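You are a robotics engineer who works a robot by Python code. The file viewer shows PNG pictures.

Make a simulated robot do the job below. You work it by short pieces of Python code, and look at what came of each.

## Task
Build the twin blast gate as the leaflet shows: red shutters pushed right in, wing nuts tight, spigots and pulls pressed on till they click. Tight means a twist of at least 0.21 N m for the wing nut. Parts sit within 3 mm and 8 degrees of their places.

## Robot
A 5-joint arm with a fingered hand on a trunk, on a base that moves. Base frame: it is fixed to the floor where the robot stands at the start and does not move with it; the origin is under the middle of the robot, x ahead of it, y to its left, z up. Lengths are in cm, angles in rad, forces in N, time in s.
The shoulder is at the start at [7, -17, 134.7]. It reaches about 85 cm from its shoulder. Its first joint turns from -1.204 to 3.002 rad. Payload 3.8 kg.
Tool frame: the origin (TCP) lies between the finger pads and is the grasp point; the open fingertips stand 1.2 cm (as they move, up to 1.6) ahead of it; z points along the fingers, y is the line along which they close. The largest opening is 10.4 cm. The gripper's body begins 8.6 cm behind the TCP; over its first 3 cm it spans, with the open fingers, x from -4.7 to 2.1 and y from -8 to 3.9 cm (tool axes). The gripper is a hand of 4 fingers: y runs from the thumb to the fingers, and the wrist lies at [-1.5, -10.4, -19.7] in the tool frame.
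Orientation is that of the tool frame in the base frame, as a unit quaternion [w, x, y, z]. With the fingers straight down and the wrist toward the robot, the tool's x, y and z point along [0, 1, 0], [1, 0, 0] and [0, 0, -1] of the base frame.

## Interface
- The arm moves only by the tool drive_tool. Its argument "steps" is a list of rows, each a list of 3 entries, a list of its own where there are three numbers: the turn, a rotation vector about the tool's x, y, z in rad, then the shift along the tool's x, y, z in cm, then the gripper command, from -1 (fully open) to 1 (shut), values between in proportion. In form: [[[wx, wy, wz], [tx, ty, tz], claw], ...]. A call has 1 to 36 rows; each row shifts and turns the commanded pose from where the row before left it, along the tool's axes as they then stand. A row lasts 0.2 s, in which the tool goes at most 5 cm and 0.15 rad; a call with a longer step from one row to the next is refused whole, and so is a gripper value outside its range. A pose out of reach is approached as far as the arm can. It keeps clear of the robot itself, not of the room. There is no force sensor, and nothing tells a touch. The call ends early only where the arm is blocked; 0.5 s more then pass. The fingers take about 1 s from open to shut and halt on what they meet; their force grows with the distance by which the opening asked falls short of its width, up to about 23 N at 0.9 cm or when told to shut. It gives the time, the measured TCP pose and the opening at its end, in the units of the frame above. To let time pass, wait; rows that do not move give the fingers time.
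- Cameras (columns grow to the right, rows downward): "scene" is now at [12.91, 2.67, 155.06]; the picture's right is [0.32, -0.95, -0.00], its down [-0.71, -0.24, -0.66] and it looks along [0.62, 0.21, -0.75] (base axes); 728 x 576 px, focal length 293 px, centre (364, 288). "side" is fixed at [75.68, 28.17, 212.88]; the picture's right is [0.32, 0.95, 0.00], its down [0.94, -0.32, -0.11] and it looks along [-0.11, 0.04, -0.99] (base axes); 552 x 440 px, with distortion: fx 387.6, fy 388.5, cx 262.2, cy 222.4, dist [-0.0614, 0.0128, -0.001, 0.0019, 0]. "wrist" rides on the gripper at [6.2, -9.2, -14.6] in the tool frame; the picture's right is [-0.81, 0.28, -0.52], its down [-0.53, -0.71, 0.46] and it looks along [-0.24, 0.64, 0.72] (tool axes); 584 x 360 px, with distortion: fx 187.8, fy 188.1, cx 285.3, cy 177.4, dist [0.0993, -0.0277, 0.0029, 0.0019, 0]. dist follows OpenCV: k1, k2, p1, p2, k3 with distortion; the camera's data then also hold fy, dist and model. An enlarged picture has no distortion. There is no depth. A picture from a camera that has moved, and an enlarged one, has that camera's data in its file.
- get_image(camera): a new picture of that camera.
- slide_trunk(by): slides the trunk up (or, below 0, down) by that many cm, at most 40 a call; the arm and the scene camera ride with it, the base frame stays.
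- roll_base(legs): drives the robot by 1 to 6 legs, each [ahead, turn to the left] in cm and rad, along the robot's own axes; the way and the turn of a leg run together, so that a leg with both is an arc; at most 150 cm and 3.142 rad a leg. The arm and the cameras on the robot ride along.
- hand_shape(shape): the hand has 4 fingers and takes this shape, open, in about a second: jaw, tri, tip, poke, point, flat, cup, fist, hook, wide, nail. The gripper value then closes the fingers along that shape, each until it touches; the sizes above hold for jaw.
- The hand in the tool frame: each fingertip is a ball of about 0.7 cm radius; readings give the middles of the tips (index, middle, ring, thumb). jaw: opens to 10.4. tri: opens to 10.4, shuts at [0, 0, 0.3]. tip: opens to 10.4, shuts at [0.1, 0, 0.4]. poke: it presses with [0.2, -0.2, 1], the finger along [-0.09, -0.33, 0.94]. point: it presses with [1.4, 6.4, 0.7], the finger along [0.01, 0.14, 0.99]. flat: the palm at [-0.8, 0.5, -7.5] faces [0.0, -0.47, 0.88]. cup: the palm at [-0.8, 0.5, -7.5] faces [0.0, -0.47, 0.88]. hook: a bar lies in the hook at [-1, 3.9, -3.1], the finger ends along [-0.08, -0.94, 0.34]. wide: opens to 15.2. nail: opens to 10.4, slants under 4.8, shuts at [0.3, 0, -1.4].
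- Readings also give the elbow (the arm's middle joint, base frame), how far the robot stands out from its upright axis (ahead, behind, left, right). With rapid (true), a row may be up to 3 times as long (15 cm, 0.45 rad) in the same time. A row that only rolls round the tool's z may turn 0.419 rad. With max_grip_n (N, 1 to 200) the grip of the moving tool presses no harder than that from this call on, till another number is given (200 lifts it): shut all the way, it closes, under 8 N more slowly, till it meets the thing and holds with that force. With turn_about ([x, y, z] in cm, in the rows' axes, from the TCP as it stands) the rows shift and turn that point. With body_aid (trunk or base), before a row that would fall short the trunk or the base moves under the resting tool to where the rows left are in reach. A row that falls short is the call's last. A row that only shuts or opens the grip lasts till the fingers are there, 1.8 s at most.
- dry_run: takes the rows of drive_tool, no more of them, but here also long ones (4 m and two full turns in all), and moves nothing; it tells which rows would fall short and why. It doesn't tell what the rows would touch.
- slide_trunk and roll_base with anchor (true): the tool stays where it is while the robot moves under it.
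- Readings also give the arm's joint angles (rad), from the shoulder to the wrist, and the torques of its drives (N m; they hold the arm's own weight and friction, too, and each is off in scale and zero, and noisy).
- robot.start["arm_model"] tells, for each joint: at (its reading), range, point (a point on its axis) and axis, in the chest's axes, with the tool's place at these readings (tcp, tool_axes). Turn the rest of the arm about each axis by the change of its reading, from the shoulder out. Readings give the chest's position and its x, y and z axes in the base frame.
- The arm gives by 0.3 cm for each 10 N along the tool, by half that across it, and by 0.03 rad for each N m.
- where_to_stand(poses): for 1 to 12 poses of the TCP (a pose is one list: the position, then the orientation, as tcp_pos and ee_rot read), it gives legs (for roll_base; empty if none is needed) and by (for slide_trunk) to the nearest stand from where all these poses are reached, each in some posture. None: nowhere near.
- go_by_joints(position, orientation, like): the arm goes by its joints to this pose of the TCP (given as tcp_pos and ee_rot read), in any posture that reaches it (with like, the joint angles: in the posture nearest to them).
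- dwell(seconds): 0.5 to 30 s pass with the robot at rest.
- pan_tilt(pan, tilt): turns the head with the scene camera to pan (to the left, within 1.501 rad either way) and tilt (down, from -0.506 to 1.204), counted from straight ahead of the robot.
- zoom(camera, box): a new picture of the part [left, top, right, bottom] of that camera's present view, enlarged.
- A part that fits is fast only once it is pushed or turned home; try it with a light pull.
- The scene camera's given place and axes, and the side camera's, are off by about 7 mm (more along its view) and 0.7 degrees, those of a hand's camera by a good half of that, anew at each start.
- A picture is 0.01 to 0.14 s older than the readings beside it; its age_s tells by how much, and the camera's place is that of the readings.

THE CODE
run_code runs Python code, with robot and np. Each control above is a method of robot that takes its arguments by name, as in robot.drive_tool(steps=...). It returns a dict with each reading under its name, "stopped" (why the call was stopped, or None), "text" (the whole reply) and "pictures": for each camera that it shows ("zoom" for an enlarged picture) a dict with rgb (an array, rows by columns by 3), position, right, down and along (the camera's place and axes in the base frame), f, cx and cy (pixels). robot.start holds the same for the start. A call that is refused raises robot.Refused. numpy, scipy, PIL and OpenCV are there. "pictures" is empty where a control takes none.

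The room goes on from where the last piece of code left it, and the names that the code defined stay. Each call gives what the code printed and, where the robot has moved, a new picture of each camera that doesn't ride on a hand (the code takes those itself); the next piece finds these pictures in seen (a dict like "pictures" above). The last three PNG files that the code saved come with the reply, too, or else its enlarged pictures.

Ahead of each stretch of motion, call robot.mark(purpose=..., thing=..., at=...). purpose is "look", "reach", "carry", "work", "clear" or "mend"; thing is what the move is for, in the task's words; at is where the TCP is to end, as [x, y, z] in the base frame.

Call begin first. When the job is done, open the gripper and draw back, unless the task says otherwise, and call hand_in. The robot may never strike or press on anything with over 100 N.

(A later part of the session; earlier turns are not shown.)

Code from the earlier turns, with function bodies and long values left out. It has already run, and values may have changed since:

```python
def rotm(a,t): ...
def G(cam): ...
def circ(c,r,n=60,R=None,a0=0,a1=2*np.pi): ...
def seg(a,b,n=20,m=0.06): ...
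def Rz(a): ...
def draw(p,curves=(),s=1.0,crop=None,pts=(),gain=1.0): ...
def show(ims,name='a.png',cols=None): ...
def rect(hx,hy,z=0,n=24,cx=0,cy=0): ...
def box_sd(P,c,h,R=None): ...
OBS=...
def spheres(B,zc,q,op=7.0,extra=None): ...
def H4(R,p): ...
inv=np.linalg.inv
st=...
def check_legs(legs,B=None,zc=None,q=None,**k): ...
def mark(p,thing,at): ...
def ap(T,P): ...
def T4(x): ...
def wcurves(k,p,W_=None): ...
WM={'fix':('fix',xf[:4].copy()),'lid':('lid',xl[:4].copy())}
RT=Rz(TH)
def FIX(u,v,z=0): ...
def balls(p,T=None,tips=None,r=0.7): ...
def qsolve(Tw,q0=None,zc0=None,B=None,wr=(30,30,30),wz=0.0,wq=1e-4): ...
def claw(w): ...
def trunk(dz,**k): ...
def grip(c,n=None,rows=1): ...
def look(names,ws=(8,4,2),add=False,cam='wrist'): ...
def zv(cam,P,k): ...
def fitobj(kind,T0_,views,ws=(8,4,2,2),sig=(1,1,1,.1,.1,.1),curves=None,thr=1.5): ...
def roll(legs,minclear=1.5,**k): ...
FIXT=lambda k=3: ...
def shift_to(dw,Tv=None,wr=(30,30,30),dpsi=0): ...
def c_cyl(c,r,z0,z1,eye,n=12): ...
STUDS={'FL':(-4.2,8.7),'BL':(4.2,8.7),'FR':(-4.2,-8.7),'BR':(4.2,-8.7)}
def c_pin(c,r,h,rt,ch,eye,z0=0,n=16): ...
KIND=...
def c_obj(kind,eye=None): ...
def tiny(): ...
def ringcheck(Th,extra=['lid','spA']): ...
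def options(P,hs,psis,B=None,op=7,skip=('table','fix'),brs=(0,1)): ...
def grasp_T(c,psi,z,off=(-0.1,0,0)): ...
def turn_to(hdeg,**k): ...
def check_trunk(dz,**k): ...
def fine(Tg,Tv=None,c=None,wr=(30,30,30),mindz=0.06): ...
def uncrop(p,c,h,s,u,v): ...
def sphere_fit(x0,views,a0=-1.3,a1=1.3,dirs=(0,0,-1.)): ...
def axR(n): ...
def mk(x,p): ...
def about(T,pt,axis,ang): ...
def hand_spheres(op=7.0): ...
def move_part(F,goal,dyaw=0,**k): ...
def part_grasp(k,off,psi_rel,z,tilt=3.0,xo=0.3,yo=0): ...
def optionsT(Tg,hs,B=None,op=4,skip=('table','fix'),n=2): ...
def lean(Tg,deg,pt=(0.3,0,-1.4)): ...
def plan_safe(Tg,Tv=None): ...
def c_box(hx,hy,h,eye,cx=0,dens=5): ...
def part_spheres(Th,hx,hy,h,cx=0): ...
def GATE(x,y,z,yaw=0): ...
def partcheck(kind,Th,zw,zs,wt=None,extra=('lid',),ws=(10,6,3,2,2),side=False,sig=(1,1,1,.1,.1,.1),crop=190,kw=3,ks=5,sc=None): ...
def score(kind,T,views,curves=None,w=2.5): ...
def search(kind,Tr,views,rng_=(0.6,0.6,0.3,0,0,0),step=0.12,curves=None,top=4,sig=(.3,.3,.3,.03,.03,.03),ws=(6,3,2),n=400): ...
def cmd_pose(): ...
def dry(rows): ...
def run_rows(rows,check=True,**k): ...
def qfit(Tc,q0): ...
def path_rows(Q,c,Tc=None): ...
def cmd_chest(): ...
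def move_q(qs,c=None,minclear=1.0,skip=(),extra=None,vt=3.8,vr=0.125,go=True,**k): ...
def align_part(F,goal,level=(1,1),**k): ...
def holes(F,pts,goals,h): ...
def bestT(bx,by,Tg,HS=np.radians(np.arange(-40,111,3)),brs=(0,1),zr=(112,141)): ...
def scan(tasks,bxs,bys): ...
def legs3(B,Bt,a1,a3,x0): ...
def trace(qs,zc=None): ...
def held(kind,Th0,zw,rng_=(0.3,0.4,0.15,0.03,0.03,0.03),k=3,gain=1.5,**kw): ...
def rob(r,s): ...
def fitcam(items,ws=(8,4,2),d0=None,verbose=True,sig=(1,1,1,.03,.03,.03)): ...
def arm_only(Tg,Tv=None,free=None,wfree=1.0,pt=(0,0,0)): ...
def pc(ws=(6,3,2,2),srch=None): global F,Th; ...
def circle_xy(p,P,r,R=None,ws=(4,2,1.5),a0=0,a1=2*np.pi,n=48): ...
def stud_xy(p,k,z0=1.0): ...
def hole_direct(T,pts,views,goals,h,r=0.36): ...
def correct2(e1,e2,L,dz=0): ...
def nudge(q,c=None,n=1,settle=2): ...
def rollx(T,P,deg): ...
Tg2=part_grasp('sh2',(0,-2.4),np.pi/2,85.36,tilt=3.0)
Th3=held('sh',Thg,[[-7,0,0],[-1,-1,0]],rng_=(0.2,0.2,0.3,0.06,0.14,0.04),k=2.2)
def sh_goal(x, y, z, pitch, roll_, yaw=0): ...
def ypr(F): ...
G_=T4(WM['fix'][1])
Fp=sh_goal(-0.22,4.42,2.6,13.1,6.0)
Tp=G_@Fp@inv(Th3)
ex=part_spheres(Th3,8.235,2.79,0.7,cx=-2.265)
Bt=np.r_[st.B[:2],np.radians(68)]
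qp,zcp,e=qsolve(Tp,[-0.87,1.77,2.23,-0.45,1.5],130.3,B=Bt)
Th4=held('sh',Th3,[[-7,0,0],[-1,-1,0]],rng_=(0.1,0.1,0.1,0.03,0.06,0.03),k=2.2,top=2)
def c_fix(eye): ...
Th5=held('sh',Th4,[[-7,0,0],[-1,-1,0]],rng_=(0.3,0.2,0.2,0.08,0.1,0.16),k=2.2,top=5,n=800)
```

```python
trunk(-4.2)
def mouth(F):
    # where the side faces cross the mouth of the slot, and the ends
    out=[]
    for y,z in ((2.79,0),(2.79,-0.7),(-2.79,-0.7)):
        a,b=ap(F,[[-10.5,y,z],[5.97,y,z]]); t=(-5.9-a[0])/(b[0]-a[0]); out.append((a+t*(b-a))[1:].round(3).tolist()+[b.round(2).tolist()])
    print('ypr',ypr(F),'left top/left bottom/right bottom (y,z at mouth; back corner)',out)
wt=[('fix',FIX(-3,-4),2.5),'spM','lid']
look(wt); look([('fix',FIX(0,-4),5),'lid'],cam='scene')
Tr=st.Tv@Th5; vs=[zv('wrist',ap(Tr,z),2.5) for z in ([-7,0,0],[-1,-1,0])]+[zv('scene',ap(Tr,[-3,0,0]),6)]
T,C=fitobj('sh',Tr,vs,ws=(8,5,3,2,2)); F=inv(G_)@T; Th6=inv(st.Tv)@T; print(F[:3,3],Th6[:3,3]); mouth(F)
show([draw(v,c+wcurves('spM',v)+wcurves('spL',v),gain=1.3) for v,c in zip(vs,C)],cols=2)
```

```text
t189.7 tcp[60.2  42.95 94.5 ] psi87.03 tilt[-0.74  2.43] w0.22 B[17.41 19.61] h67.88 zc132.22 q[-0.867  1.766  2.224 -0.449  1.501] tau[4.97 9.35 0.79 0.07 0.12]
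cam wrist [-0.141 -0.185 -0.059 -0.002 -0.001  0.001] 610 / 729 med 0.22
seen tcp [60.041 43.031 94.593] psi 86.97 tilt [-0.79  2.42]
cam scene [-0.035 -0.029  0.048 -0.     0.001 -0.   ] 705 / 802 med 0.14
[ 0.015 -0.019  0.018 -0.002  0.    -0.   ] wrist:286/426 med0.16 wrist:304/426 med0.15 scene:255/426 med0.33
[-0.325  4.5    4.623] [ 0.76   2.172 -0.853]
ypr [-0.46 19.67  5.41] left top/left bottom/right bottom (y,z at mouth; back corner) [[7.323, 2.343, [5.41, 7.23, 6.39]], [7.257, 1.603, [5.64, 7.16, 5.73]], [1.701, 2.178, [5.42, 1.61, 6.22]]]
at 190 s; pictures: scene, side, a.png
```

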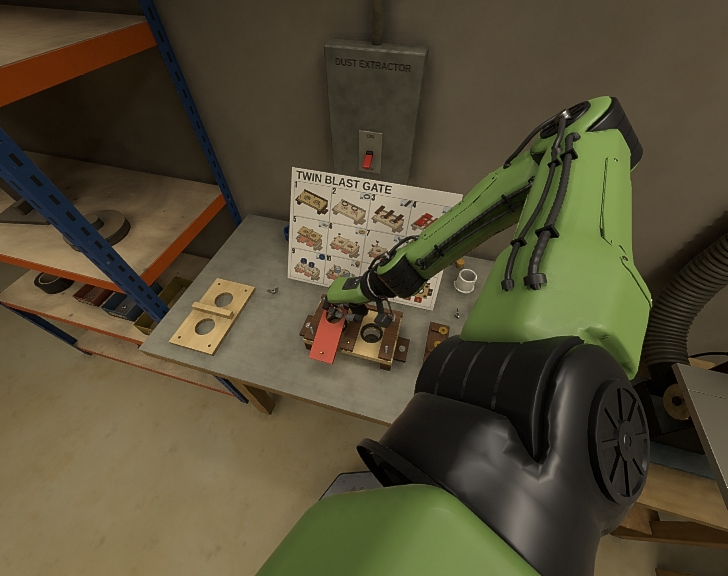

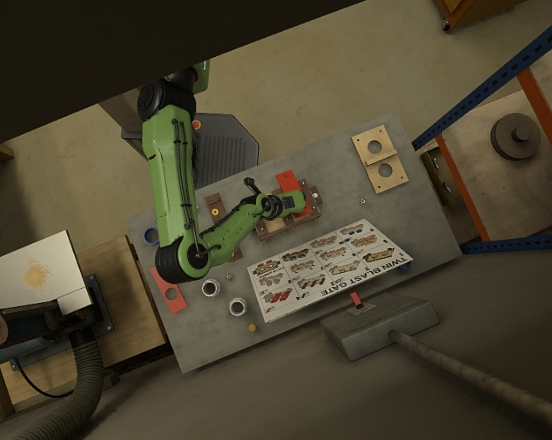

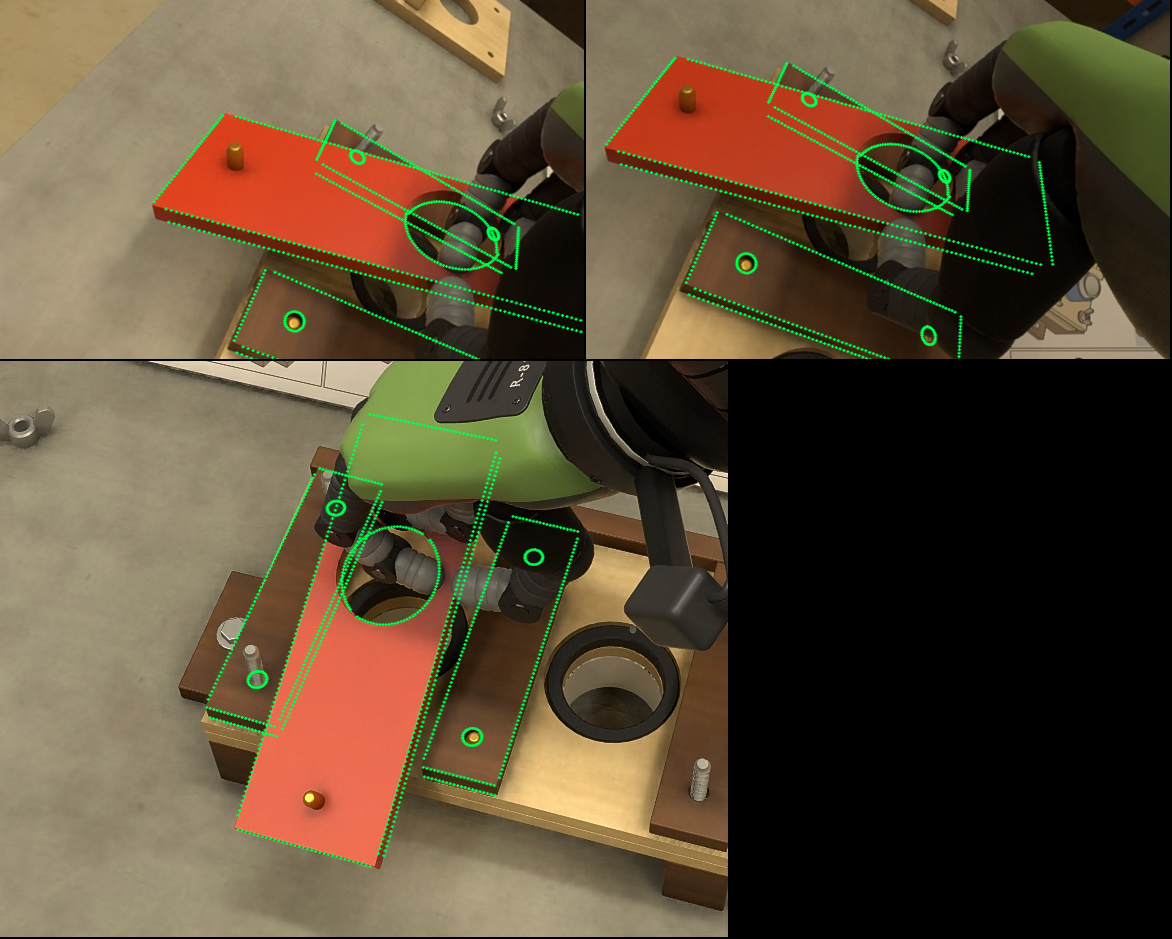

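```python
def shcheck(Thg,wt,rng_=(0.1,0.1,0.1,0.05,0.1,0.04),sps=('spM','spL'),sc=None):
    look(wt); look(sc or [('fix',FIX(0,-4),5),'lid'],cam='scene')
    Tr=st.Tv@Thg; vs=[zv('wrist',ap(Tr,z),2.5) for z in ([-7,0,0],[-1,-1,0])]+[zv('scene',ap(Tr,[-3,0,0]),6)]
    T,C=search('sh',Tr,vs,rng_); F=inv(G_)@T; Th=inv(st.Tv)@T; print('gate',F[:3,3],'tool',Th[:3,3],'tcp in gate',ap(inv(G_),st.Tv[:3,3]),'tips',ap(inv(G_)@st.Tv,st.tips[[0,3]])); mouth(F)
    show([draw(vs[1],C[1],gain=1.4,s=1.3),draw(vs[2],C[2],gain=1.3,s=0.9)]); return Th,F
trunk(-2.4)
Th7,F=shcheck(about(Th6,[0,-2.4,-0.4],[0,1,0],np.radians(7)),wt)
```

```text
t190.7 tcp[60.12 42.98 92.11] psi87.03 tilt[-0.74  2.43] w0.32 B[17.42 19.65] h67.89 zc129.76 q[-0.866  1.766  2.224 -0.447  1.501] tau[5.2  9.43 1.53 0.1  0.02]
cam wrist [-0.042 -0.089 -0.004 -0.002  0.    -0.001] 598 / 715 med 0.22
seen tcp [60.031 43.032 92.232] psi 87.02 tilt [-0.73  2.44]
cam scene [-0.029 -0.054  0.057 -0.     0.001 -0.   ] 692 / 782 med 0.13
scores [747, 747, 747, 747]
[ 0.    -0.001  0.001 -0.    -0.    -0.   ] wrist:275/426 med0.19 wrist:288/426 med0.20 scene:268/426 med0.28
gate [-0.379  4.476  2.393] tool [ 0.798  2.149 -0.984] tcp in gate [0.18  2.29  1.329] tips [[-0.292  2.97   2.76 ]
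 [-0.451  1.187  2.704]]
ypr [-0.57 13.21  4.01] left top/left bottom/right bottom (y,z at mouth; back corner) [[7.315, 0.89, [5.5, 7.2, 3.57]], [7.266, 0.173, [5.66, 7.15, 2.89]], [1.699, 0.587, [5.52, 1.58, 3.27]]]
at 191 s; pictures: scene, side, a.png
```

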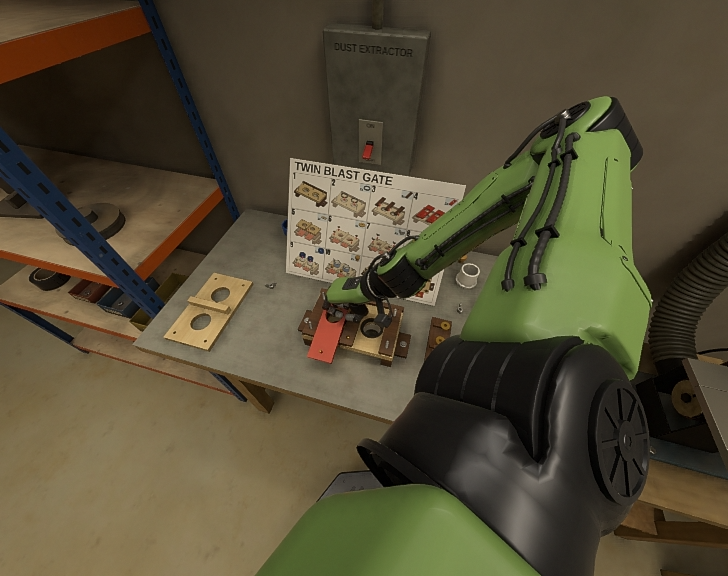

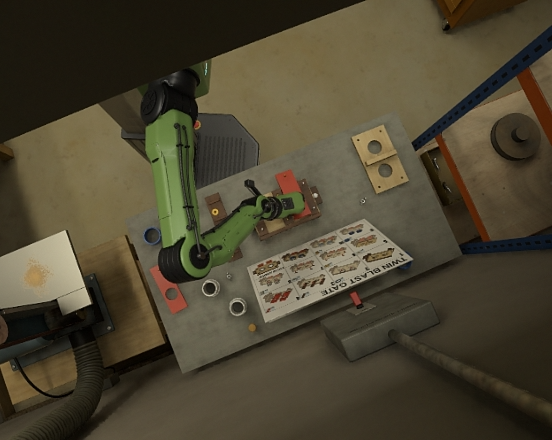

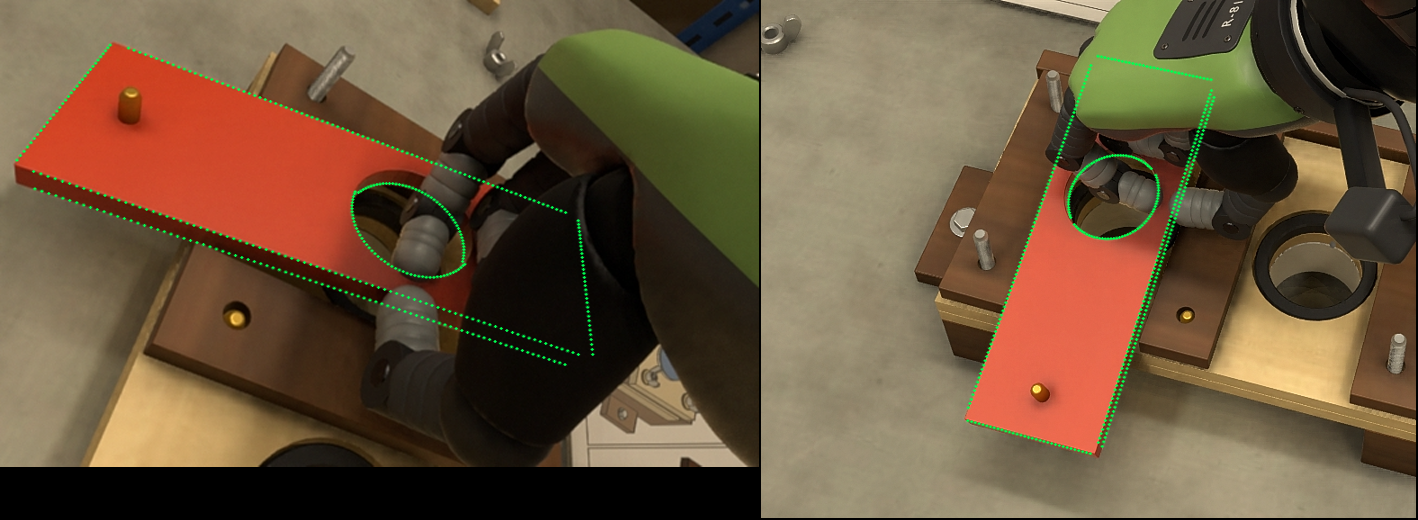

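```python
move_part(F,F[:3,3]+[0.17,-0.05,-0.9])
Th8,F=shcheck(about(Th7,[0,-2.4,-0.4],[0,1,0],np.radians(7)),wt)
```

```text
dq [-0.001 -0.003 -0.007  0.007 -0.003] trunk -0.79 err (np.float64(0.0), array([-0., -0., -0.]))
t191.4 tcp[60.16 42.95 91.94] psi87.03 tilt[-0.74  2.43] w0.33 B[17.45 19.67] h67.90 zc129.76 q[-0.867  1.759  2.222 -0.445  1.494] tau[ 4.93  8.95  1.36 -0.03  0.07]
t192.1 tcp[60.23 42.89 91.17] psi87.03 tilt[-0.62  2.54] w0.34 B[17.58 19.66] h67.89 zc129.06 q[-0.867  1.758  2.218 -0.442  1.494] tau[ 5.38 11.    1.47  0.02  0.09]
cam wrist [ 0.01  -0.273 -0.141 -0.003  0.001 -0.001] 555 / 685 med 0.28
seen tcp [60.14  42.904 91.336] psi 86.97 tilt [-0.69  2.42]
cam scene [-0.018 -0.052 -0.04   0.     0.    -0.   ] 693 / 789 med 0.14
scores [703, 701, 701, 697]
[-0.    -0.005  0.009  0.    -0.001 -0.001] wrist:253/426 med0.31 wrist:257/426 med0.28 scene:300/459 med0.40
gate [-0.243  4.297  1.702] tool [ 0.758  2.116 -1.189] tcp in gate [0.281 2.156 0.434] tips [[-0.189  2.836  1.865]
 [-0.285  1.02   1.939]]
ypr [-2.23  7.17  1.48] left top/left bottom/right bottom (y,z at mouth; back corner) [[7.308, 0.903, [5.79, 6.85, 2.38]], [7.29, 0.198, [5.88, 6.83, 1.68]], [1.707, 0.371, [5.64, 1.26, 1.82]]]
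at 192 s; pictures: scene, side, a.png
```

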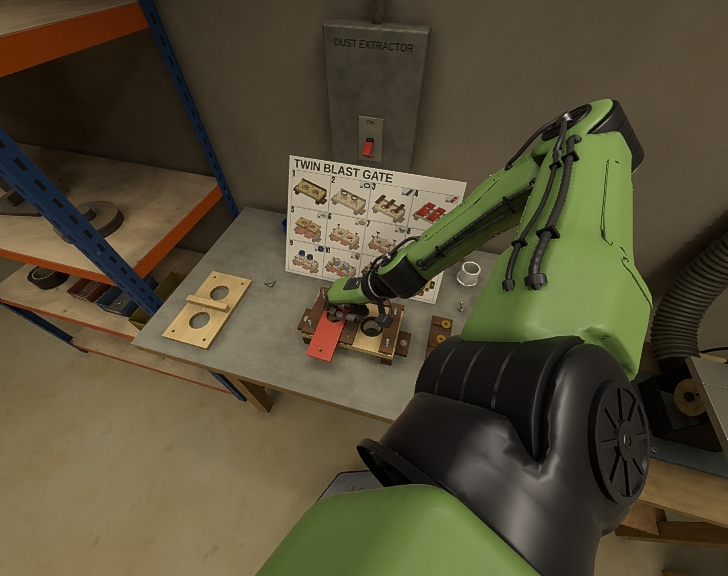

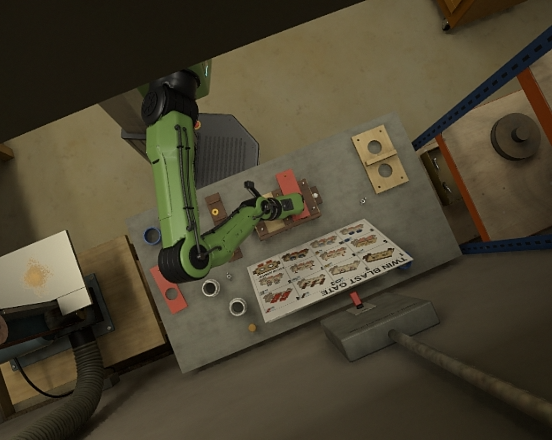

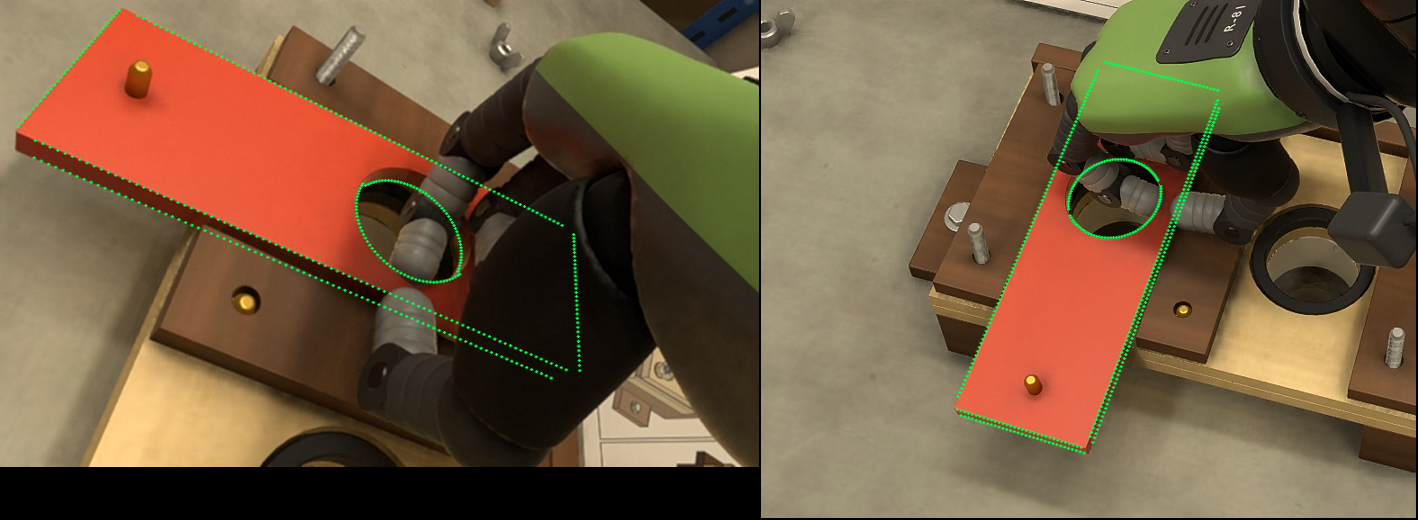

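```python
Tg=H4(st.Tv[:3,:3],st.Tv[:3,3]+G_[:3,:3]@[0.05,0.15,0])
q=arm_only(Tg,free=G_[:3,1]); nudge(q)
Th9,F=shcheck(Th8,wt)
```

```text
dq [-0.001  0.01  -0.013  0.027  0.021] pos err [ 0. -0.  0.] rot err (gate axes) [-0.    1.01  0.  ]
t192.7 tcp[60.29 43.02 91.18] psi87.13 tilt[0.17 2.29] w0.34 B[17.55 19.66] h67.89 zc129.09 q[-0.869  1.77   2.206 -0.419  1.513] tau[ 5.31  9.72  1.25 -0.06  0.08]
cam wrist [-0.133 -0.159 -0.053 -0.002 -0.001 -0.   ] 553 / 675 med 0.28
seen tcp [60.191 43.067 91.328] psi 87.02 tilt [0.11 2.2 ]
cam scene [-0.003 -0.026  0.035 -0.     0.    -0.   ] 711 / 793 med 0.13
scores [706, 706, 706, 705]
[ 0.     0.001 -0.002 -0.     0.     0.   ] wrist:258/426 med0.35 wrist:259/426 med0.35 scene:308/459 med0.32
gate [-0.23   4.433  1.687] tool [ 0.817  2.084 -1.181] tcp in gate [0.342 2.315 0.425] tips [[-0.109  2.997  1.861]
 [-0.201  1.181  1.941]]
ypr [-0.67  6.64  2.23] left top/left bottom/right bottom (y,z at mouth; back corner) [[7.287, 0.914, [5.74, 7.15, 2.27]], [7.26, 0.209, [5.83, 7.12, 1.57]], [1.683, 0.435, [5.74, 1.55, 1.79]]]
at 193 s; pictures: scene, side, a.png
```

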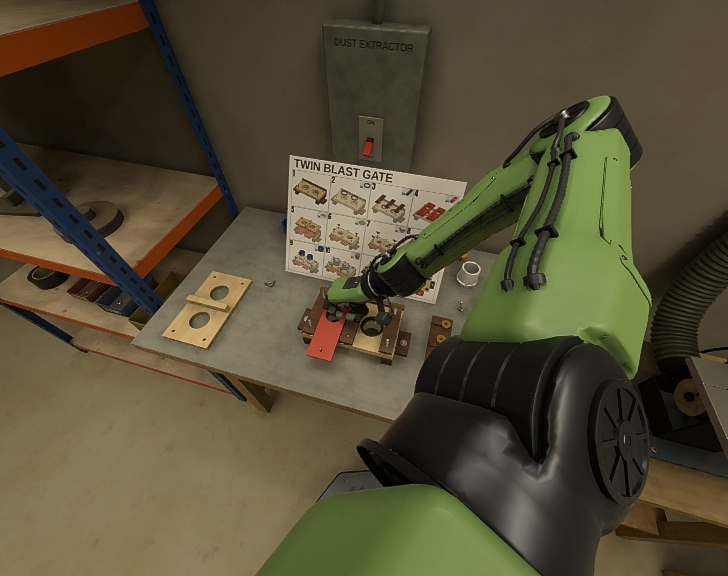

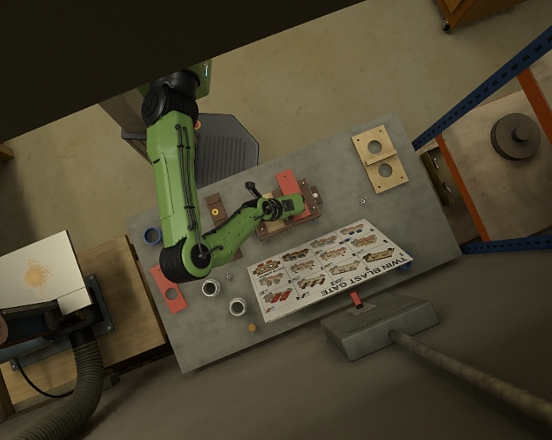

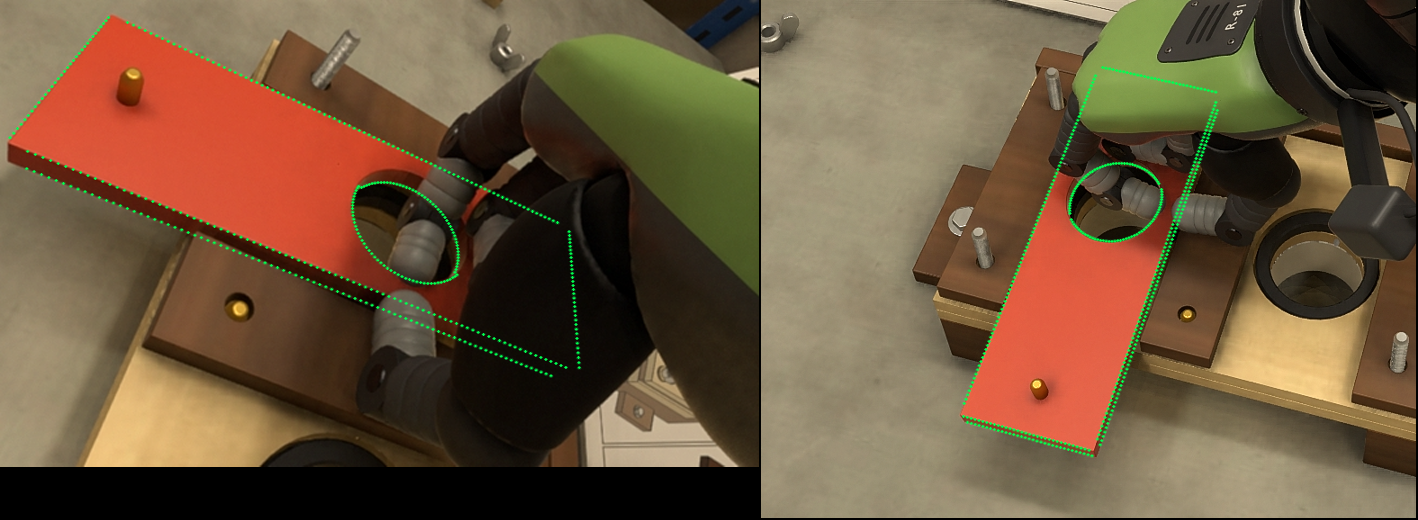

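```python
mark('clear','first red shutter',st.T[:3,3]+[0,0,6])
grip(claw(1.7),rows=2)
trunk(6)
def seated(kind,Tr,pts,wt,sc,k=2.5,rng_=(0.3,0.2,0.3,0.05,0.03,0.02)):
    look(wt); look(sc,cam='scene')
    vs=[zv('wrist',ap(Tr,z),k) for z in pts]+[zv('scene',ap(Tr,np.mean(pts,0)),6)]
    T,C=search(kind,Tr,vs,rng_); F=inv(G_)@T; print('gate',F[:3,3],ypr(F))
    show([draw(vs[0],C[0],gain=1.4,s=1.3),draw(vs[-1],C[-1],gain=1.3,s=0.9)]); return T
Tsh1=seated('sh',GATE(-0.1,4.4,0.8),[[-3,0,0]],wt,[('fix',FIX(0,-4),5),'lid'],k=2)
```

```text
t194.1 tcp[60.28 43.03 91.19] psi87.01 tilt[0.17 2.29] w1.9 B[17.55 19.67] h67.89 zc129.09 q[-0.869  1.772  2.208 -0.421  1.515] tau[4.82 9.97 1.3  0.07 0.07]
tips [[0.35, 1.59, -1.4], [-0.79, -0.39, -4.88], [-2.56, -0.66, -5.53], [0.28, -1.76, -1.61]]
t195.4 tcp[60.15 43.   97.16] psi87.01 tilt[0.17 2.29] w1.9 B[17.44 19.59] h67.89 zc134.98 q[-0.869  1.77   2.21  -0.422  1.513] tau[ 4.99 10.54  1.67 -0.01  0.09]
cam wrist [ 0.017 -0.203 -0.042 -0.003 -0.     0.   ] 608 / 749 med 0.27
seen tcp [60.137 43.057 97.292] psi 86.94 tilt [0.08 2.24]
cam scene [ 0.012 -0.01  -0.042  0.     0.    -0.   ] 717 / 768 med 0.11
scores [636, 636, 636, 636]
[-0.003 -0.002  0.004 -0.     0.     0.   ] wrist:303/426 med0.29 scene:398/459 med0.20
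gate [-0.143  4.433  0.938] [-0.36 -0.4   1.02]
at 195 s; pictures: scene, side, a.png
```

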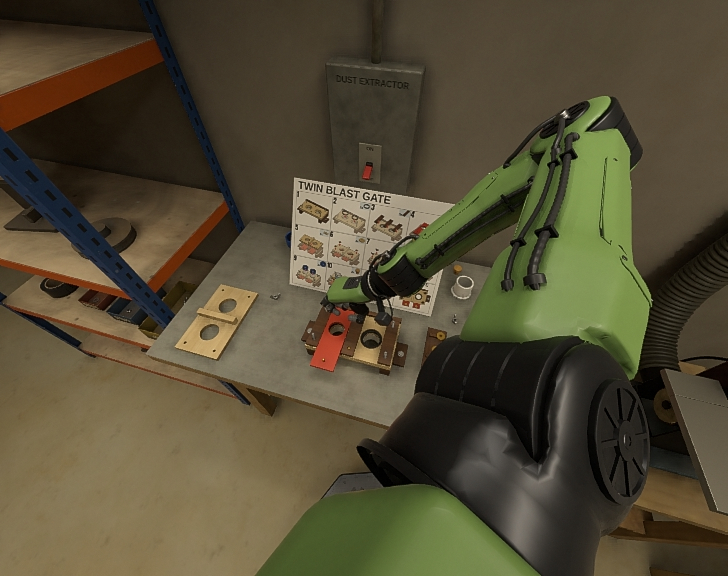

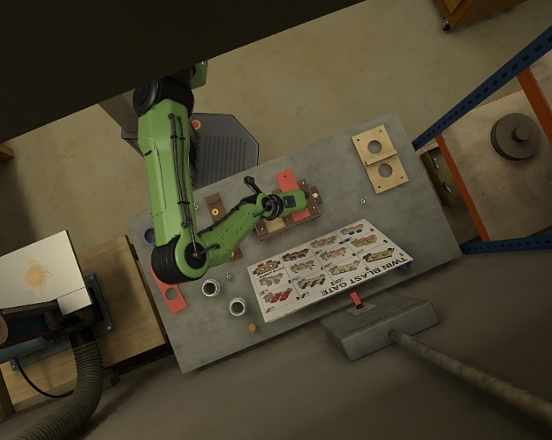

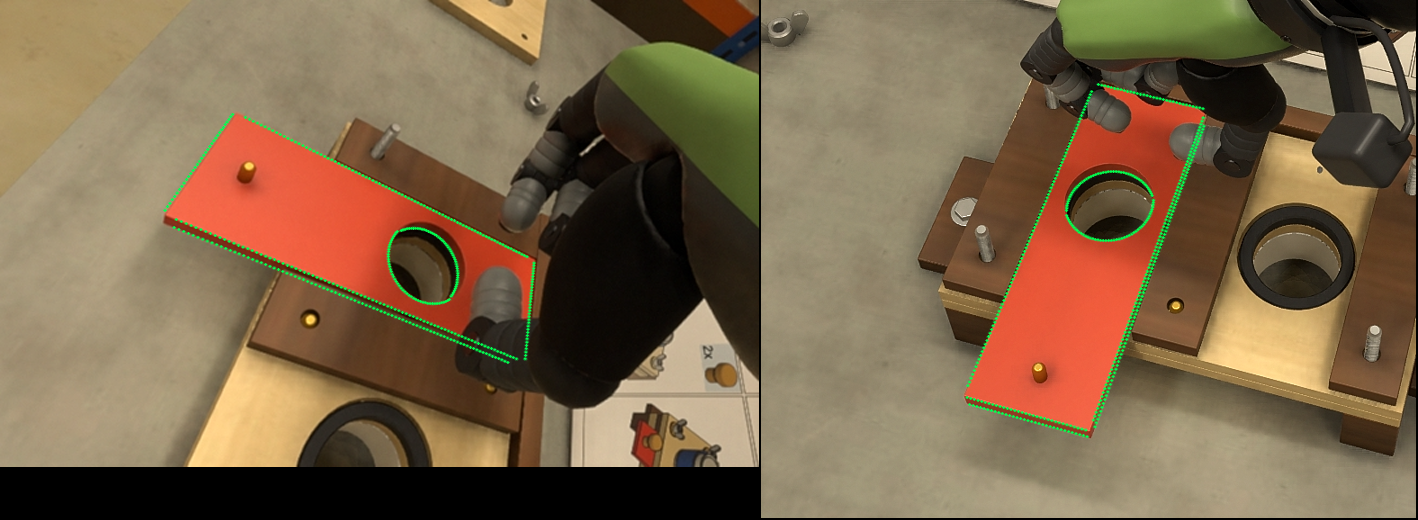

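```python
v1=zv('wrist',FIX(-5.5,1.6,0.5),6); v2=zv('wrist',FIX(0,2,0.8),6); v3=zv('scene',FIX(-5.5,3,0.5),6); v4=zv('side',FIX(0,3,0.5),6)
show([draw(v1,gain=1.7),draw(v2,gain=1.7),draw(v3,gain=1.6,crop=(FIX(-5.5,4,0.5),146),s=2)],cols=2)
```

```text
at 195 s; pictures: a.png
```

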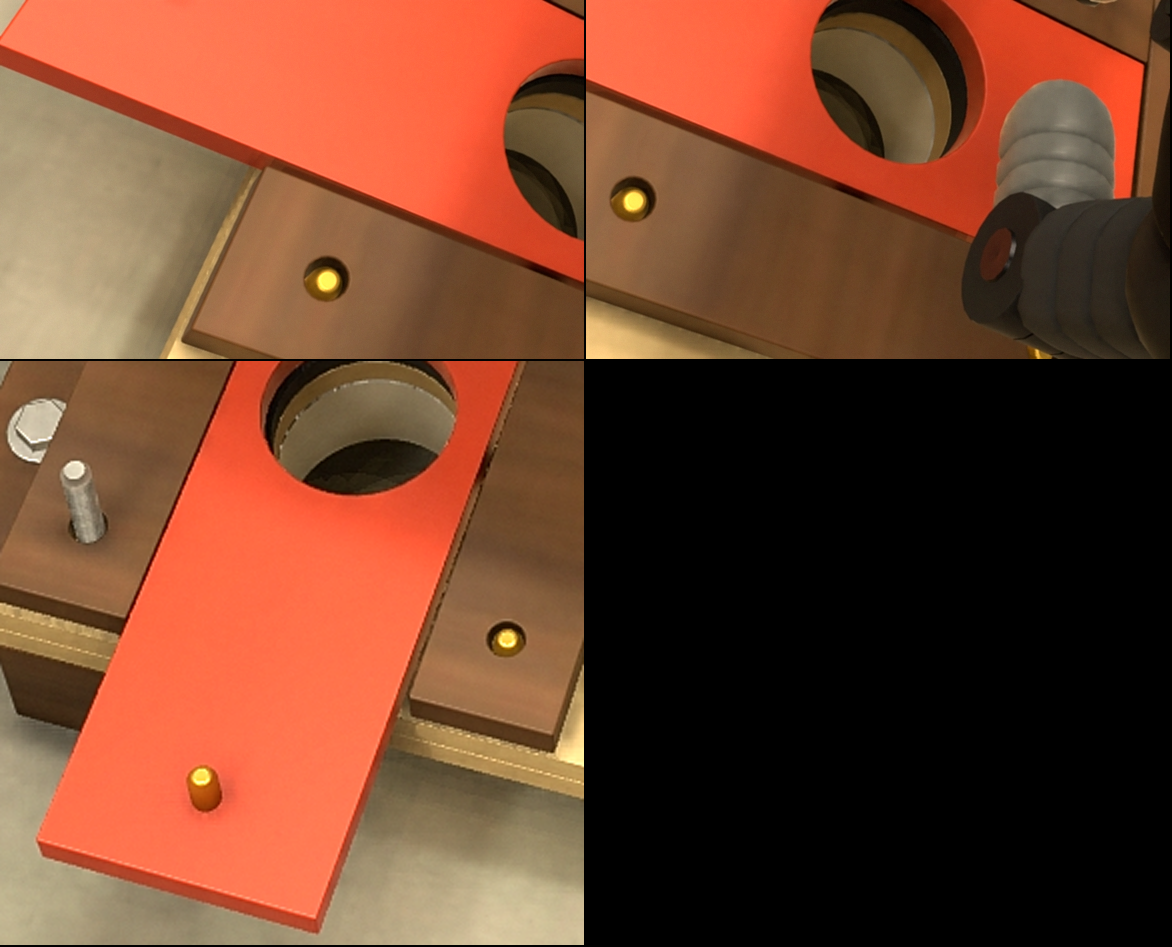

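```python
WM['shL']=('sh',np.r_[Tsh1[:3,3],np.arctan2(Tsh1[1,0],Tsh1[0,0])]); del WM['sh1']
Bt=np.r_[st.B[:2],np.radians(25)]
q2,zc2,e=qsolve(Tg2,[-0.92,2.07,1.25,1.11,0.97],114.3,B=Bt); print(q2,zc2,e)
P=spheres(Bt,zc2,q2,2)
for k in ('sander','belt','hose'):
    d=box_sd(P[:,:3],*OBS[k])-P[:,3]; i=np.argsort(d)[:3]; print(k,d[i],P[i])
sd=G('side'); sc=G('scene')
def boxedges(k):
    c,h,R=OBS[k]; R=RT if R is None else R; E=[]
    for ax in range(3):
        o=[i for i in range(3) if i!=ax]
        for s in (1,-1):
            for t in (1,-1):
                a=np.zeros(3); a[o[0]]=s*h[o[0]]; a[o[1]]=t*h[o[1]]; b=a.copy(); a[ax]=-h[ax]; b[ax]=h[ax]
                if c[2]+max(a[2],b[2])>80: E.append(seg(c+R@a,c+R@b,50,0))
    return E
E=boxedges('sander')+boxedges('belt')+boxedges('hose')
show([draw(sd,E,s=1.3,gain=1.6,pts=P[:16,:3]),draw(sc,E,gain=1.6,pts=P[:16,:3])])
```

```text
[-0.939  2.045  1.244  1.1    0.957] 115.39680020150594 (np.float64(0.0), array([0., 0., 0.]))
sander [1.371 1.442 1.459] [[ 77.733 -10.852  98.899   3.333]
 [ 78.52  -10.712  98.899   3.333]
 [ 78.173 -12.188 100.558   3.667]]
belt [4.573 4.786 5.   ] [[ 78.951 -15.423 104.516   5.   ]
 [ 76.16  -15.263 106.725   5.125]
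 [ 73.369 -15.103 108.934   5.25 ]]
hose [2.165 4.426 4.426] [[ 78.951 -15.423 104.516   5.   ]
 [ 78.614 -13.525 102.218   4.   ]
 [ 78.614 -13.525 102.218   4.   ]]
at 195 s; pictures: a.png
```

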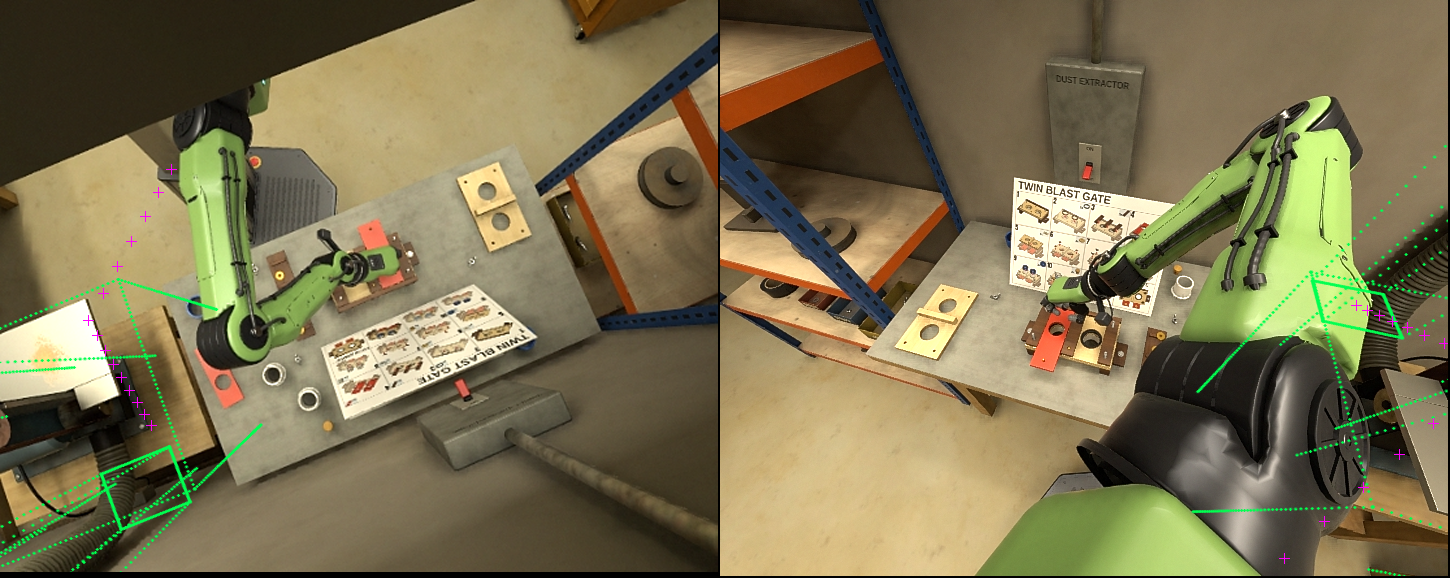

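```python
mark('reach','second red shutter',Tg2[:3,3])
turn_to(25,op=2)
q2,zc2,e=qsolve(Tg2,q2,zc2); print(q2,zc2,e)
move_q(q2)
print(check_trunk(zc2+1.6-st.zc,op=2,skip=('table',)))
trunk(zc2+1.6-st.zc)
look([('sh2',ap(T4(WM['sh2'][1]),[-6,0,0]),2),'spig1',('fix',FIX(-1,-4),3)])
vs=[zv('wrist',ap(T4(WM['sh2'][1]),p),k) for p,k in (([-7,0,0],2.2),([0,-1,0],3))]
show([draw(v,wcurves('sh2',v)+balls(v,st.Tv),gain=1.3) for v in vs]); print(Tg2[:3,3],st.tips)
```

```text
base clear 3.7 stud3 [17.44  19.59   0.436]
t198.0 tcp[64.48  6.48 97.19] psi42.45 tilt[0.35 2.22] w1.9 B[17.43 19.69] h23.63 zc135.04 q[-0.869  1.768  2.206 -0.422  1.517] tau[ 4.58 10.22  1.28  0.    0.08]
[-0.914  2.079  1.251  1.117  0.978] 113.8287438272586 (np.float64(0.0), array([ 0., -0., -0.]))
rows 12 off 0.08 qc-q [-0.001 -0.002  0.001 -0.    -0.003] clear 2.2 hose
t200.7 tcp[ 75.41  -4.35 106.32] psi99.98 tilt[0.22 2.78] w1.9 B[17.45 19.51] h23.68 zc135.22 q[-0.916  2.082  1.257  1.108  0.983] tau[ 8.49 11.62 -2.88  0.31  0.1 ]
(2.1829702399067195, 'hose')
t203.5 tcp[75.49 -4.26 86.83] psi100.22 tilt[-0.29  3.19] w1.9 B[17.39 19.64] h23.68 zc115.29 q[-0.911  2.08   1.257  1.114  0.977] tau[ 8.44 10.86 -2.64  0.21  0.06]
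cam wrist [ 0.015 -0.144 -0.042 -0.004 -0.002 -0.   ] 522 / 802 med 0.33
seen tcp [75.437 -4.257 86.864] psi 100.3 tilt [-0.28  2.9 ]
[75.47  -4.403 85.361] [[ 0.35  1.59 -1.4 ]
 [-0.8  -0.42 -4.7 ]
 [-2.56 -0.66 -5.53]
 [ 0.36 -1.71 -1.51]]
at 203 s; pictures: scene, side, a.png
```

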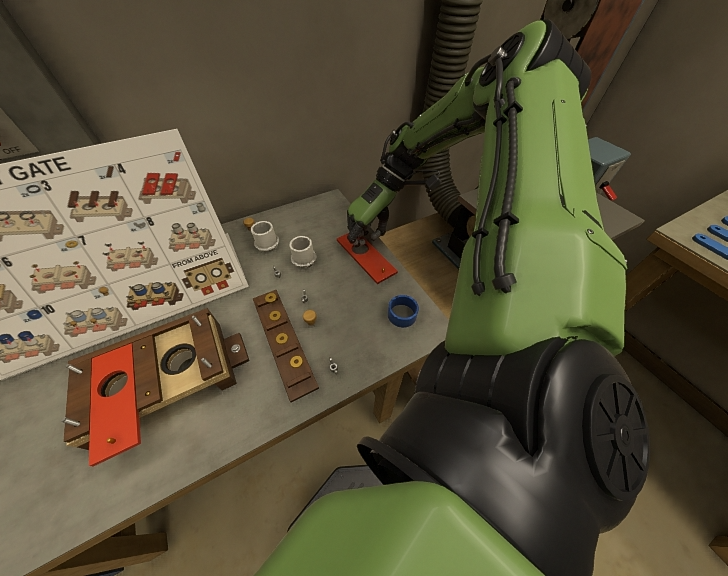

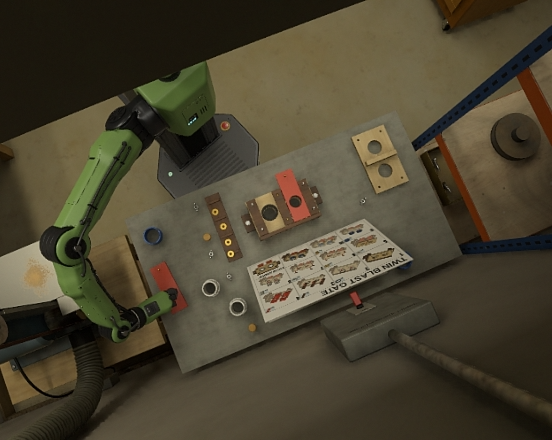

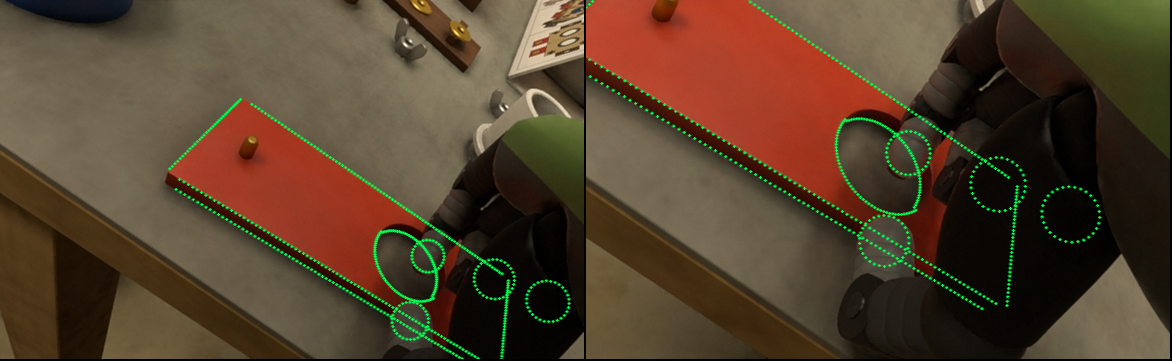

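```python
trunk(85.39-st.Tv[2,3])
grip(1,12,rows=4)
mark('carry','second red shutter',FIX(0.3,-6.5,0.45))
trunk(5.0)
print(st.tips)
Th1=held('sh',Th3,[[-7,0,0],[-1,-1,0]],rng_=(0.3,0.2,0.2,0.08,0.16,0.14),k=2.2,top=5,n=900)
T=st.Tv@Th1; print(ypr(T),'corners z',ap(T,[[-10.5,2.79,-0.7],[-10.5,-2.79,-0.7],[5.97,2.79,-0.7],[5.97,-2.79,-0.7]])[:,2])
```

```text
t204.2 tcp[75.59 -4.46 85.28] psi100.22 tilt[-0.17  3.2 ] w1.93 B[17.38 19.57] h23.67 zc113.68 q[-0.911  2.08   1.255  1.115  0.977] tau[ 8.35 11.96 -2.85  0.07  0.09]
t206.2 tcp[75.23 -4.41 85.34] psi100.22 tilt[-0.17  3.2 ] w0.35 B[17.44 19.62] h23.67 zc113.77 q[-0.913  2.079  1.257  1.114  0.976] tau[ 7.75 11.17 -2.33  0.09 -0.01]
tips [[0.37, 0.74, -1.37], [-0.81, -0.31, -5.66], [-2.53, -0.59, -6.33], [0.12, -1.21, -1.61]]
t207.4 tcp[75.32 -4.48 90.1 ] psi100.22 tilt[-0.17  3.2 ] w0.36 B[17.37 19.68] h23.68 zc118.91 q[-0.915  2.077  1.26   1.11   0.974] tau[ 8.96 12.16 -2.95  0.42  0.14]
[[ 0.4   0.72 -1.33]
 [-0.76 -0.37 -5.93]
 [-2.5  -0.43 -6.63]
 [ 0.2  -1.09 -1.62]]
scores [554, 553, 552, 552, 552]
[ 0.001 -0.005  0.006 -0.    -0.    -0.   ] wrist:315/426 med0.16 wrist:309/426 med0.16
in tool [ 0.468  2.174 -1.036] world tilt [-12.8   0.9] vs guess [ 0.5  0.6 -2. ]
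[14.72 12.27  4.08] corners z [88.225 88.613 91.726 92.114]
at 207 s; pictures: scene, side, a.png
```

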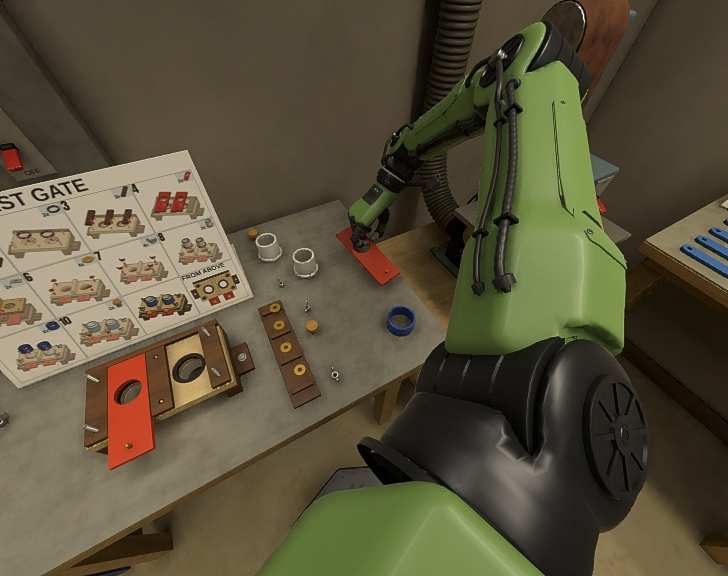

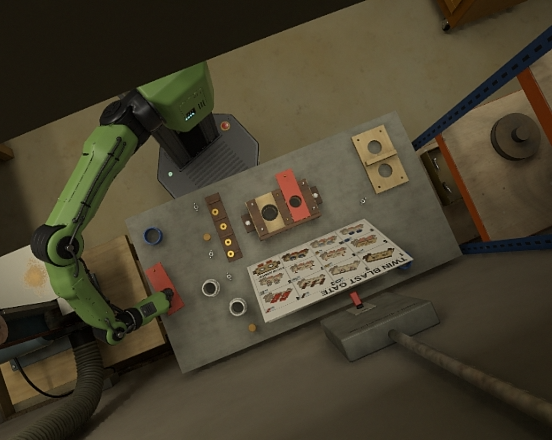

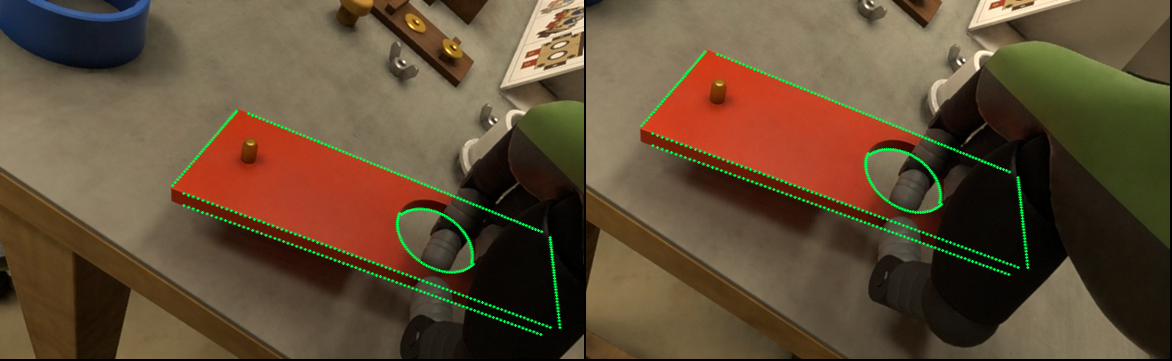

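```python
Fp=sh_goal(-0.2,-4.28,2.6,12.5,4.5); Tp=G_@Fp@inv(Th1); print(Tp[:3,3],np.degrees(Tp[2,:2]),np.degrees(np.arctan2(Tp[1,1],Tp[0,1])))
optionsT(Tp,np.arange(50,66,3),op=1,n=3)
Bt=np.r_[st.B[:2],np.radians(57)]
qp,zcp,e=qsolve(Tp,[-0.87,1.8,2.23,-0.4,1.4],130.3,B=Bt); print(qp,zcp,e)
ex=part_spheres(about(Th1,[0,-2.4,-0.4],[0,1,0],-np.radians(8)),8.235,2.79,0.7,cx=-2.265)
zt=zcp+6.2; print(check_legs([[0,np.radians(57)-st.h]],zc=zt,q=qp,op=1,extra=ex)); trace(qp,zt)
```

```text
[60.521 34.322 92.366] [-0.405  2.77 ] 89.14660688844246
50 1 123.8 [-0.76  2.05  2.32 -0.28  1.54] [0.09 1.43 0.03] [(1.7, 'stud3'), (2.9, 'stud2'), (4.0, 'rail')]
53 1 126.8 [-0.83  1.92  2.29 -0.31  1.44] [0.08 1.24 0.04] [(1.7, 'stud3'), (2.9, 'stud2'), (4.0, 'rail')]
56 1 129.5 [-0.87  1.8   2.25 -0.32  1.35] [0.08 1.13 0.04] [(1.7, 'stud3'), (2.9, 'stud2'), (4.0, 'rail')]
65 0 136.5 [-0.95  1.45  2.11 -0.27  1.11] [0.07 0.94 0.  ] [(1.7, 'stud3'), (2.9, 'stud2'), (4.0, 'rail')]
[-0.886  1.759  2.235 -0.315  1.317] 130.34268535055517 (np.float64(0.0), array([-0., -0., -0.]))
((1.7211320953194567, 'stud2'), array([17.37 , 19.68 ,  0.995]))
[ 75.  -4. 108.] 3.0 (2.4, 'hose') | [ 74.  -3. 105.] 3.0 (4.8, 'hose') | [ 72.  -1. 102.] 3.0 (4.8, 'belt') | [69.  2. 99.] 3.0 (4.4, 'belt') | [66.  5. 98.] 3.0 (4.4, 'belt') | [63.  7. 98.] 3.0 (4.7, 'belt') | [61.  8. 99.] 3.0 (5.0, 'legR') |
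at 207 s; pictures: none, as the robot has not moved
```

```python
trunk(zcp+7.0-st.zc)
move_q(qp,extra=ex,vr=0.1)
turn_to(57,op=1,extra=ex)
print(st.tips)
Th5=held('sh',about(Th1,[0,-2.4,-0.4],[0,1,0],-np.radians(3)),[[-7,0,0],[-1,-1,0]],rng_=(0.3,0.2,0.2,0.08,0.14,0.1),k=2.2,top=5,n=800)
F=inv(G_)@st.Tv@Th5; print(F[:3,3]); mouth(F)
```

```text
t210.1 tcp[ 75.3   -4.38 108.52] psi100.22 tilt[-0.17  3.2 ] w0.36 B[17.53 19.43] h23.68 zc137.29 q[-0.915  2.077  1.258  1.11   0.972] tau[ 8.99 12.5  -3.33  0.44  0.15]
rows 12 off 0.01 qc-q [ 0.001  0.001  0.002 -0.002  0.006] clear 2.9 hose
t213.1 tcp[61.45  8.31 99.35] psi55.82 tilt[-0.46  2.78] w0.35 B[17.52 19.46] h23.67 zc137.29 q[-0.885  1.765  2.243 -0.325  1.321] tau[ 5.66 10.02  1.4   0.25  0.08]
base clear 2.5 stud2 [17.52  19.46   0.995]
t215.3 tcp[60.79 33.37 99.31] psi88.07 tilt[-0.64  2.65] w0.35 B[17.54 19.67] h55.82 zc137.11 q[-0.885  1.765  2.239 -0.321  1.321] tau[4.84 8.83 1.8  0.21 0.01]
[[ 0.46  0.7  -1.45]
 [-0.69 -0.24 -5.91]
 [-2.5  -0.43 -6.63]
 [ 0.31 -1.14 -1.61]]
scores [536, 536, 536, 535, 535]
[-0.001 -0.001  0.001 -0.    -0.    -0.   ] wrist:308/426 med0.17 wrist:307/426 med0.16
in tool [ 0.404  2.216 -0.923] world tilt [-21.3   3.2] vs guess [ 0.3 -6.  -0.7]
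[ 0.314 -5.097  9.575]
ypr [-1.09 21.69  4.19] left top/left bottom/right bottom (y,z at mouth; back corner) [[-2.195, 6.863, [5.99, -2.42, 11.59]], [-2.246, 6.112, [6.25, -2.48, 10.94]], [-7.812, 6.592, [5.99, -8.04, 11.32]]]
at 215 s; pictures: scene, side, a.png
```

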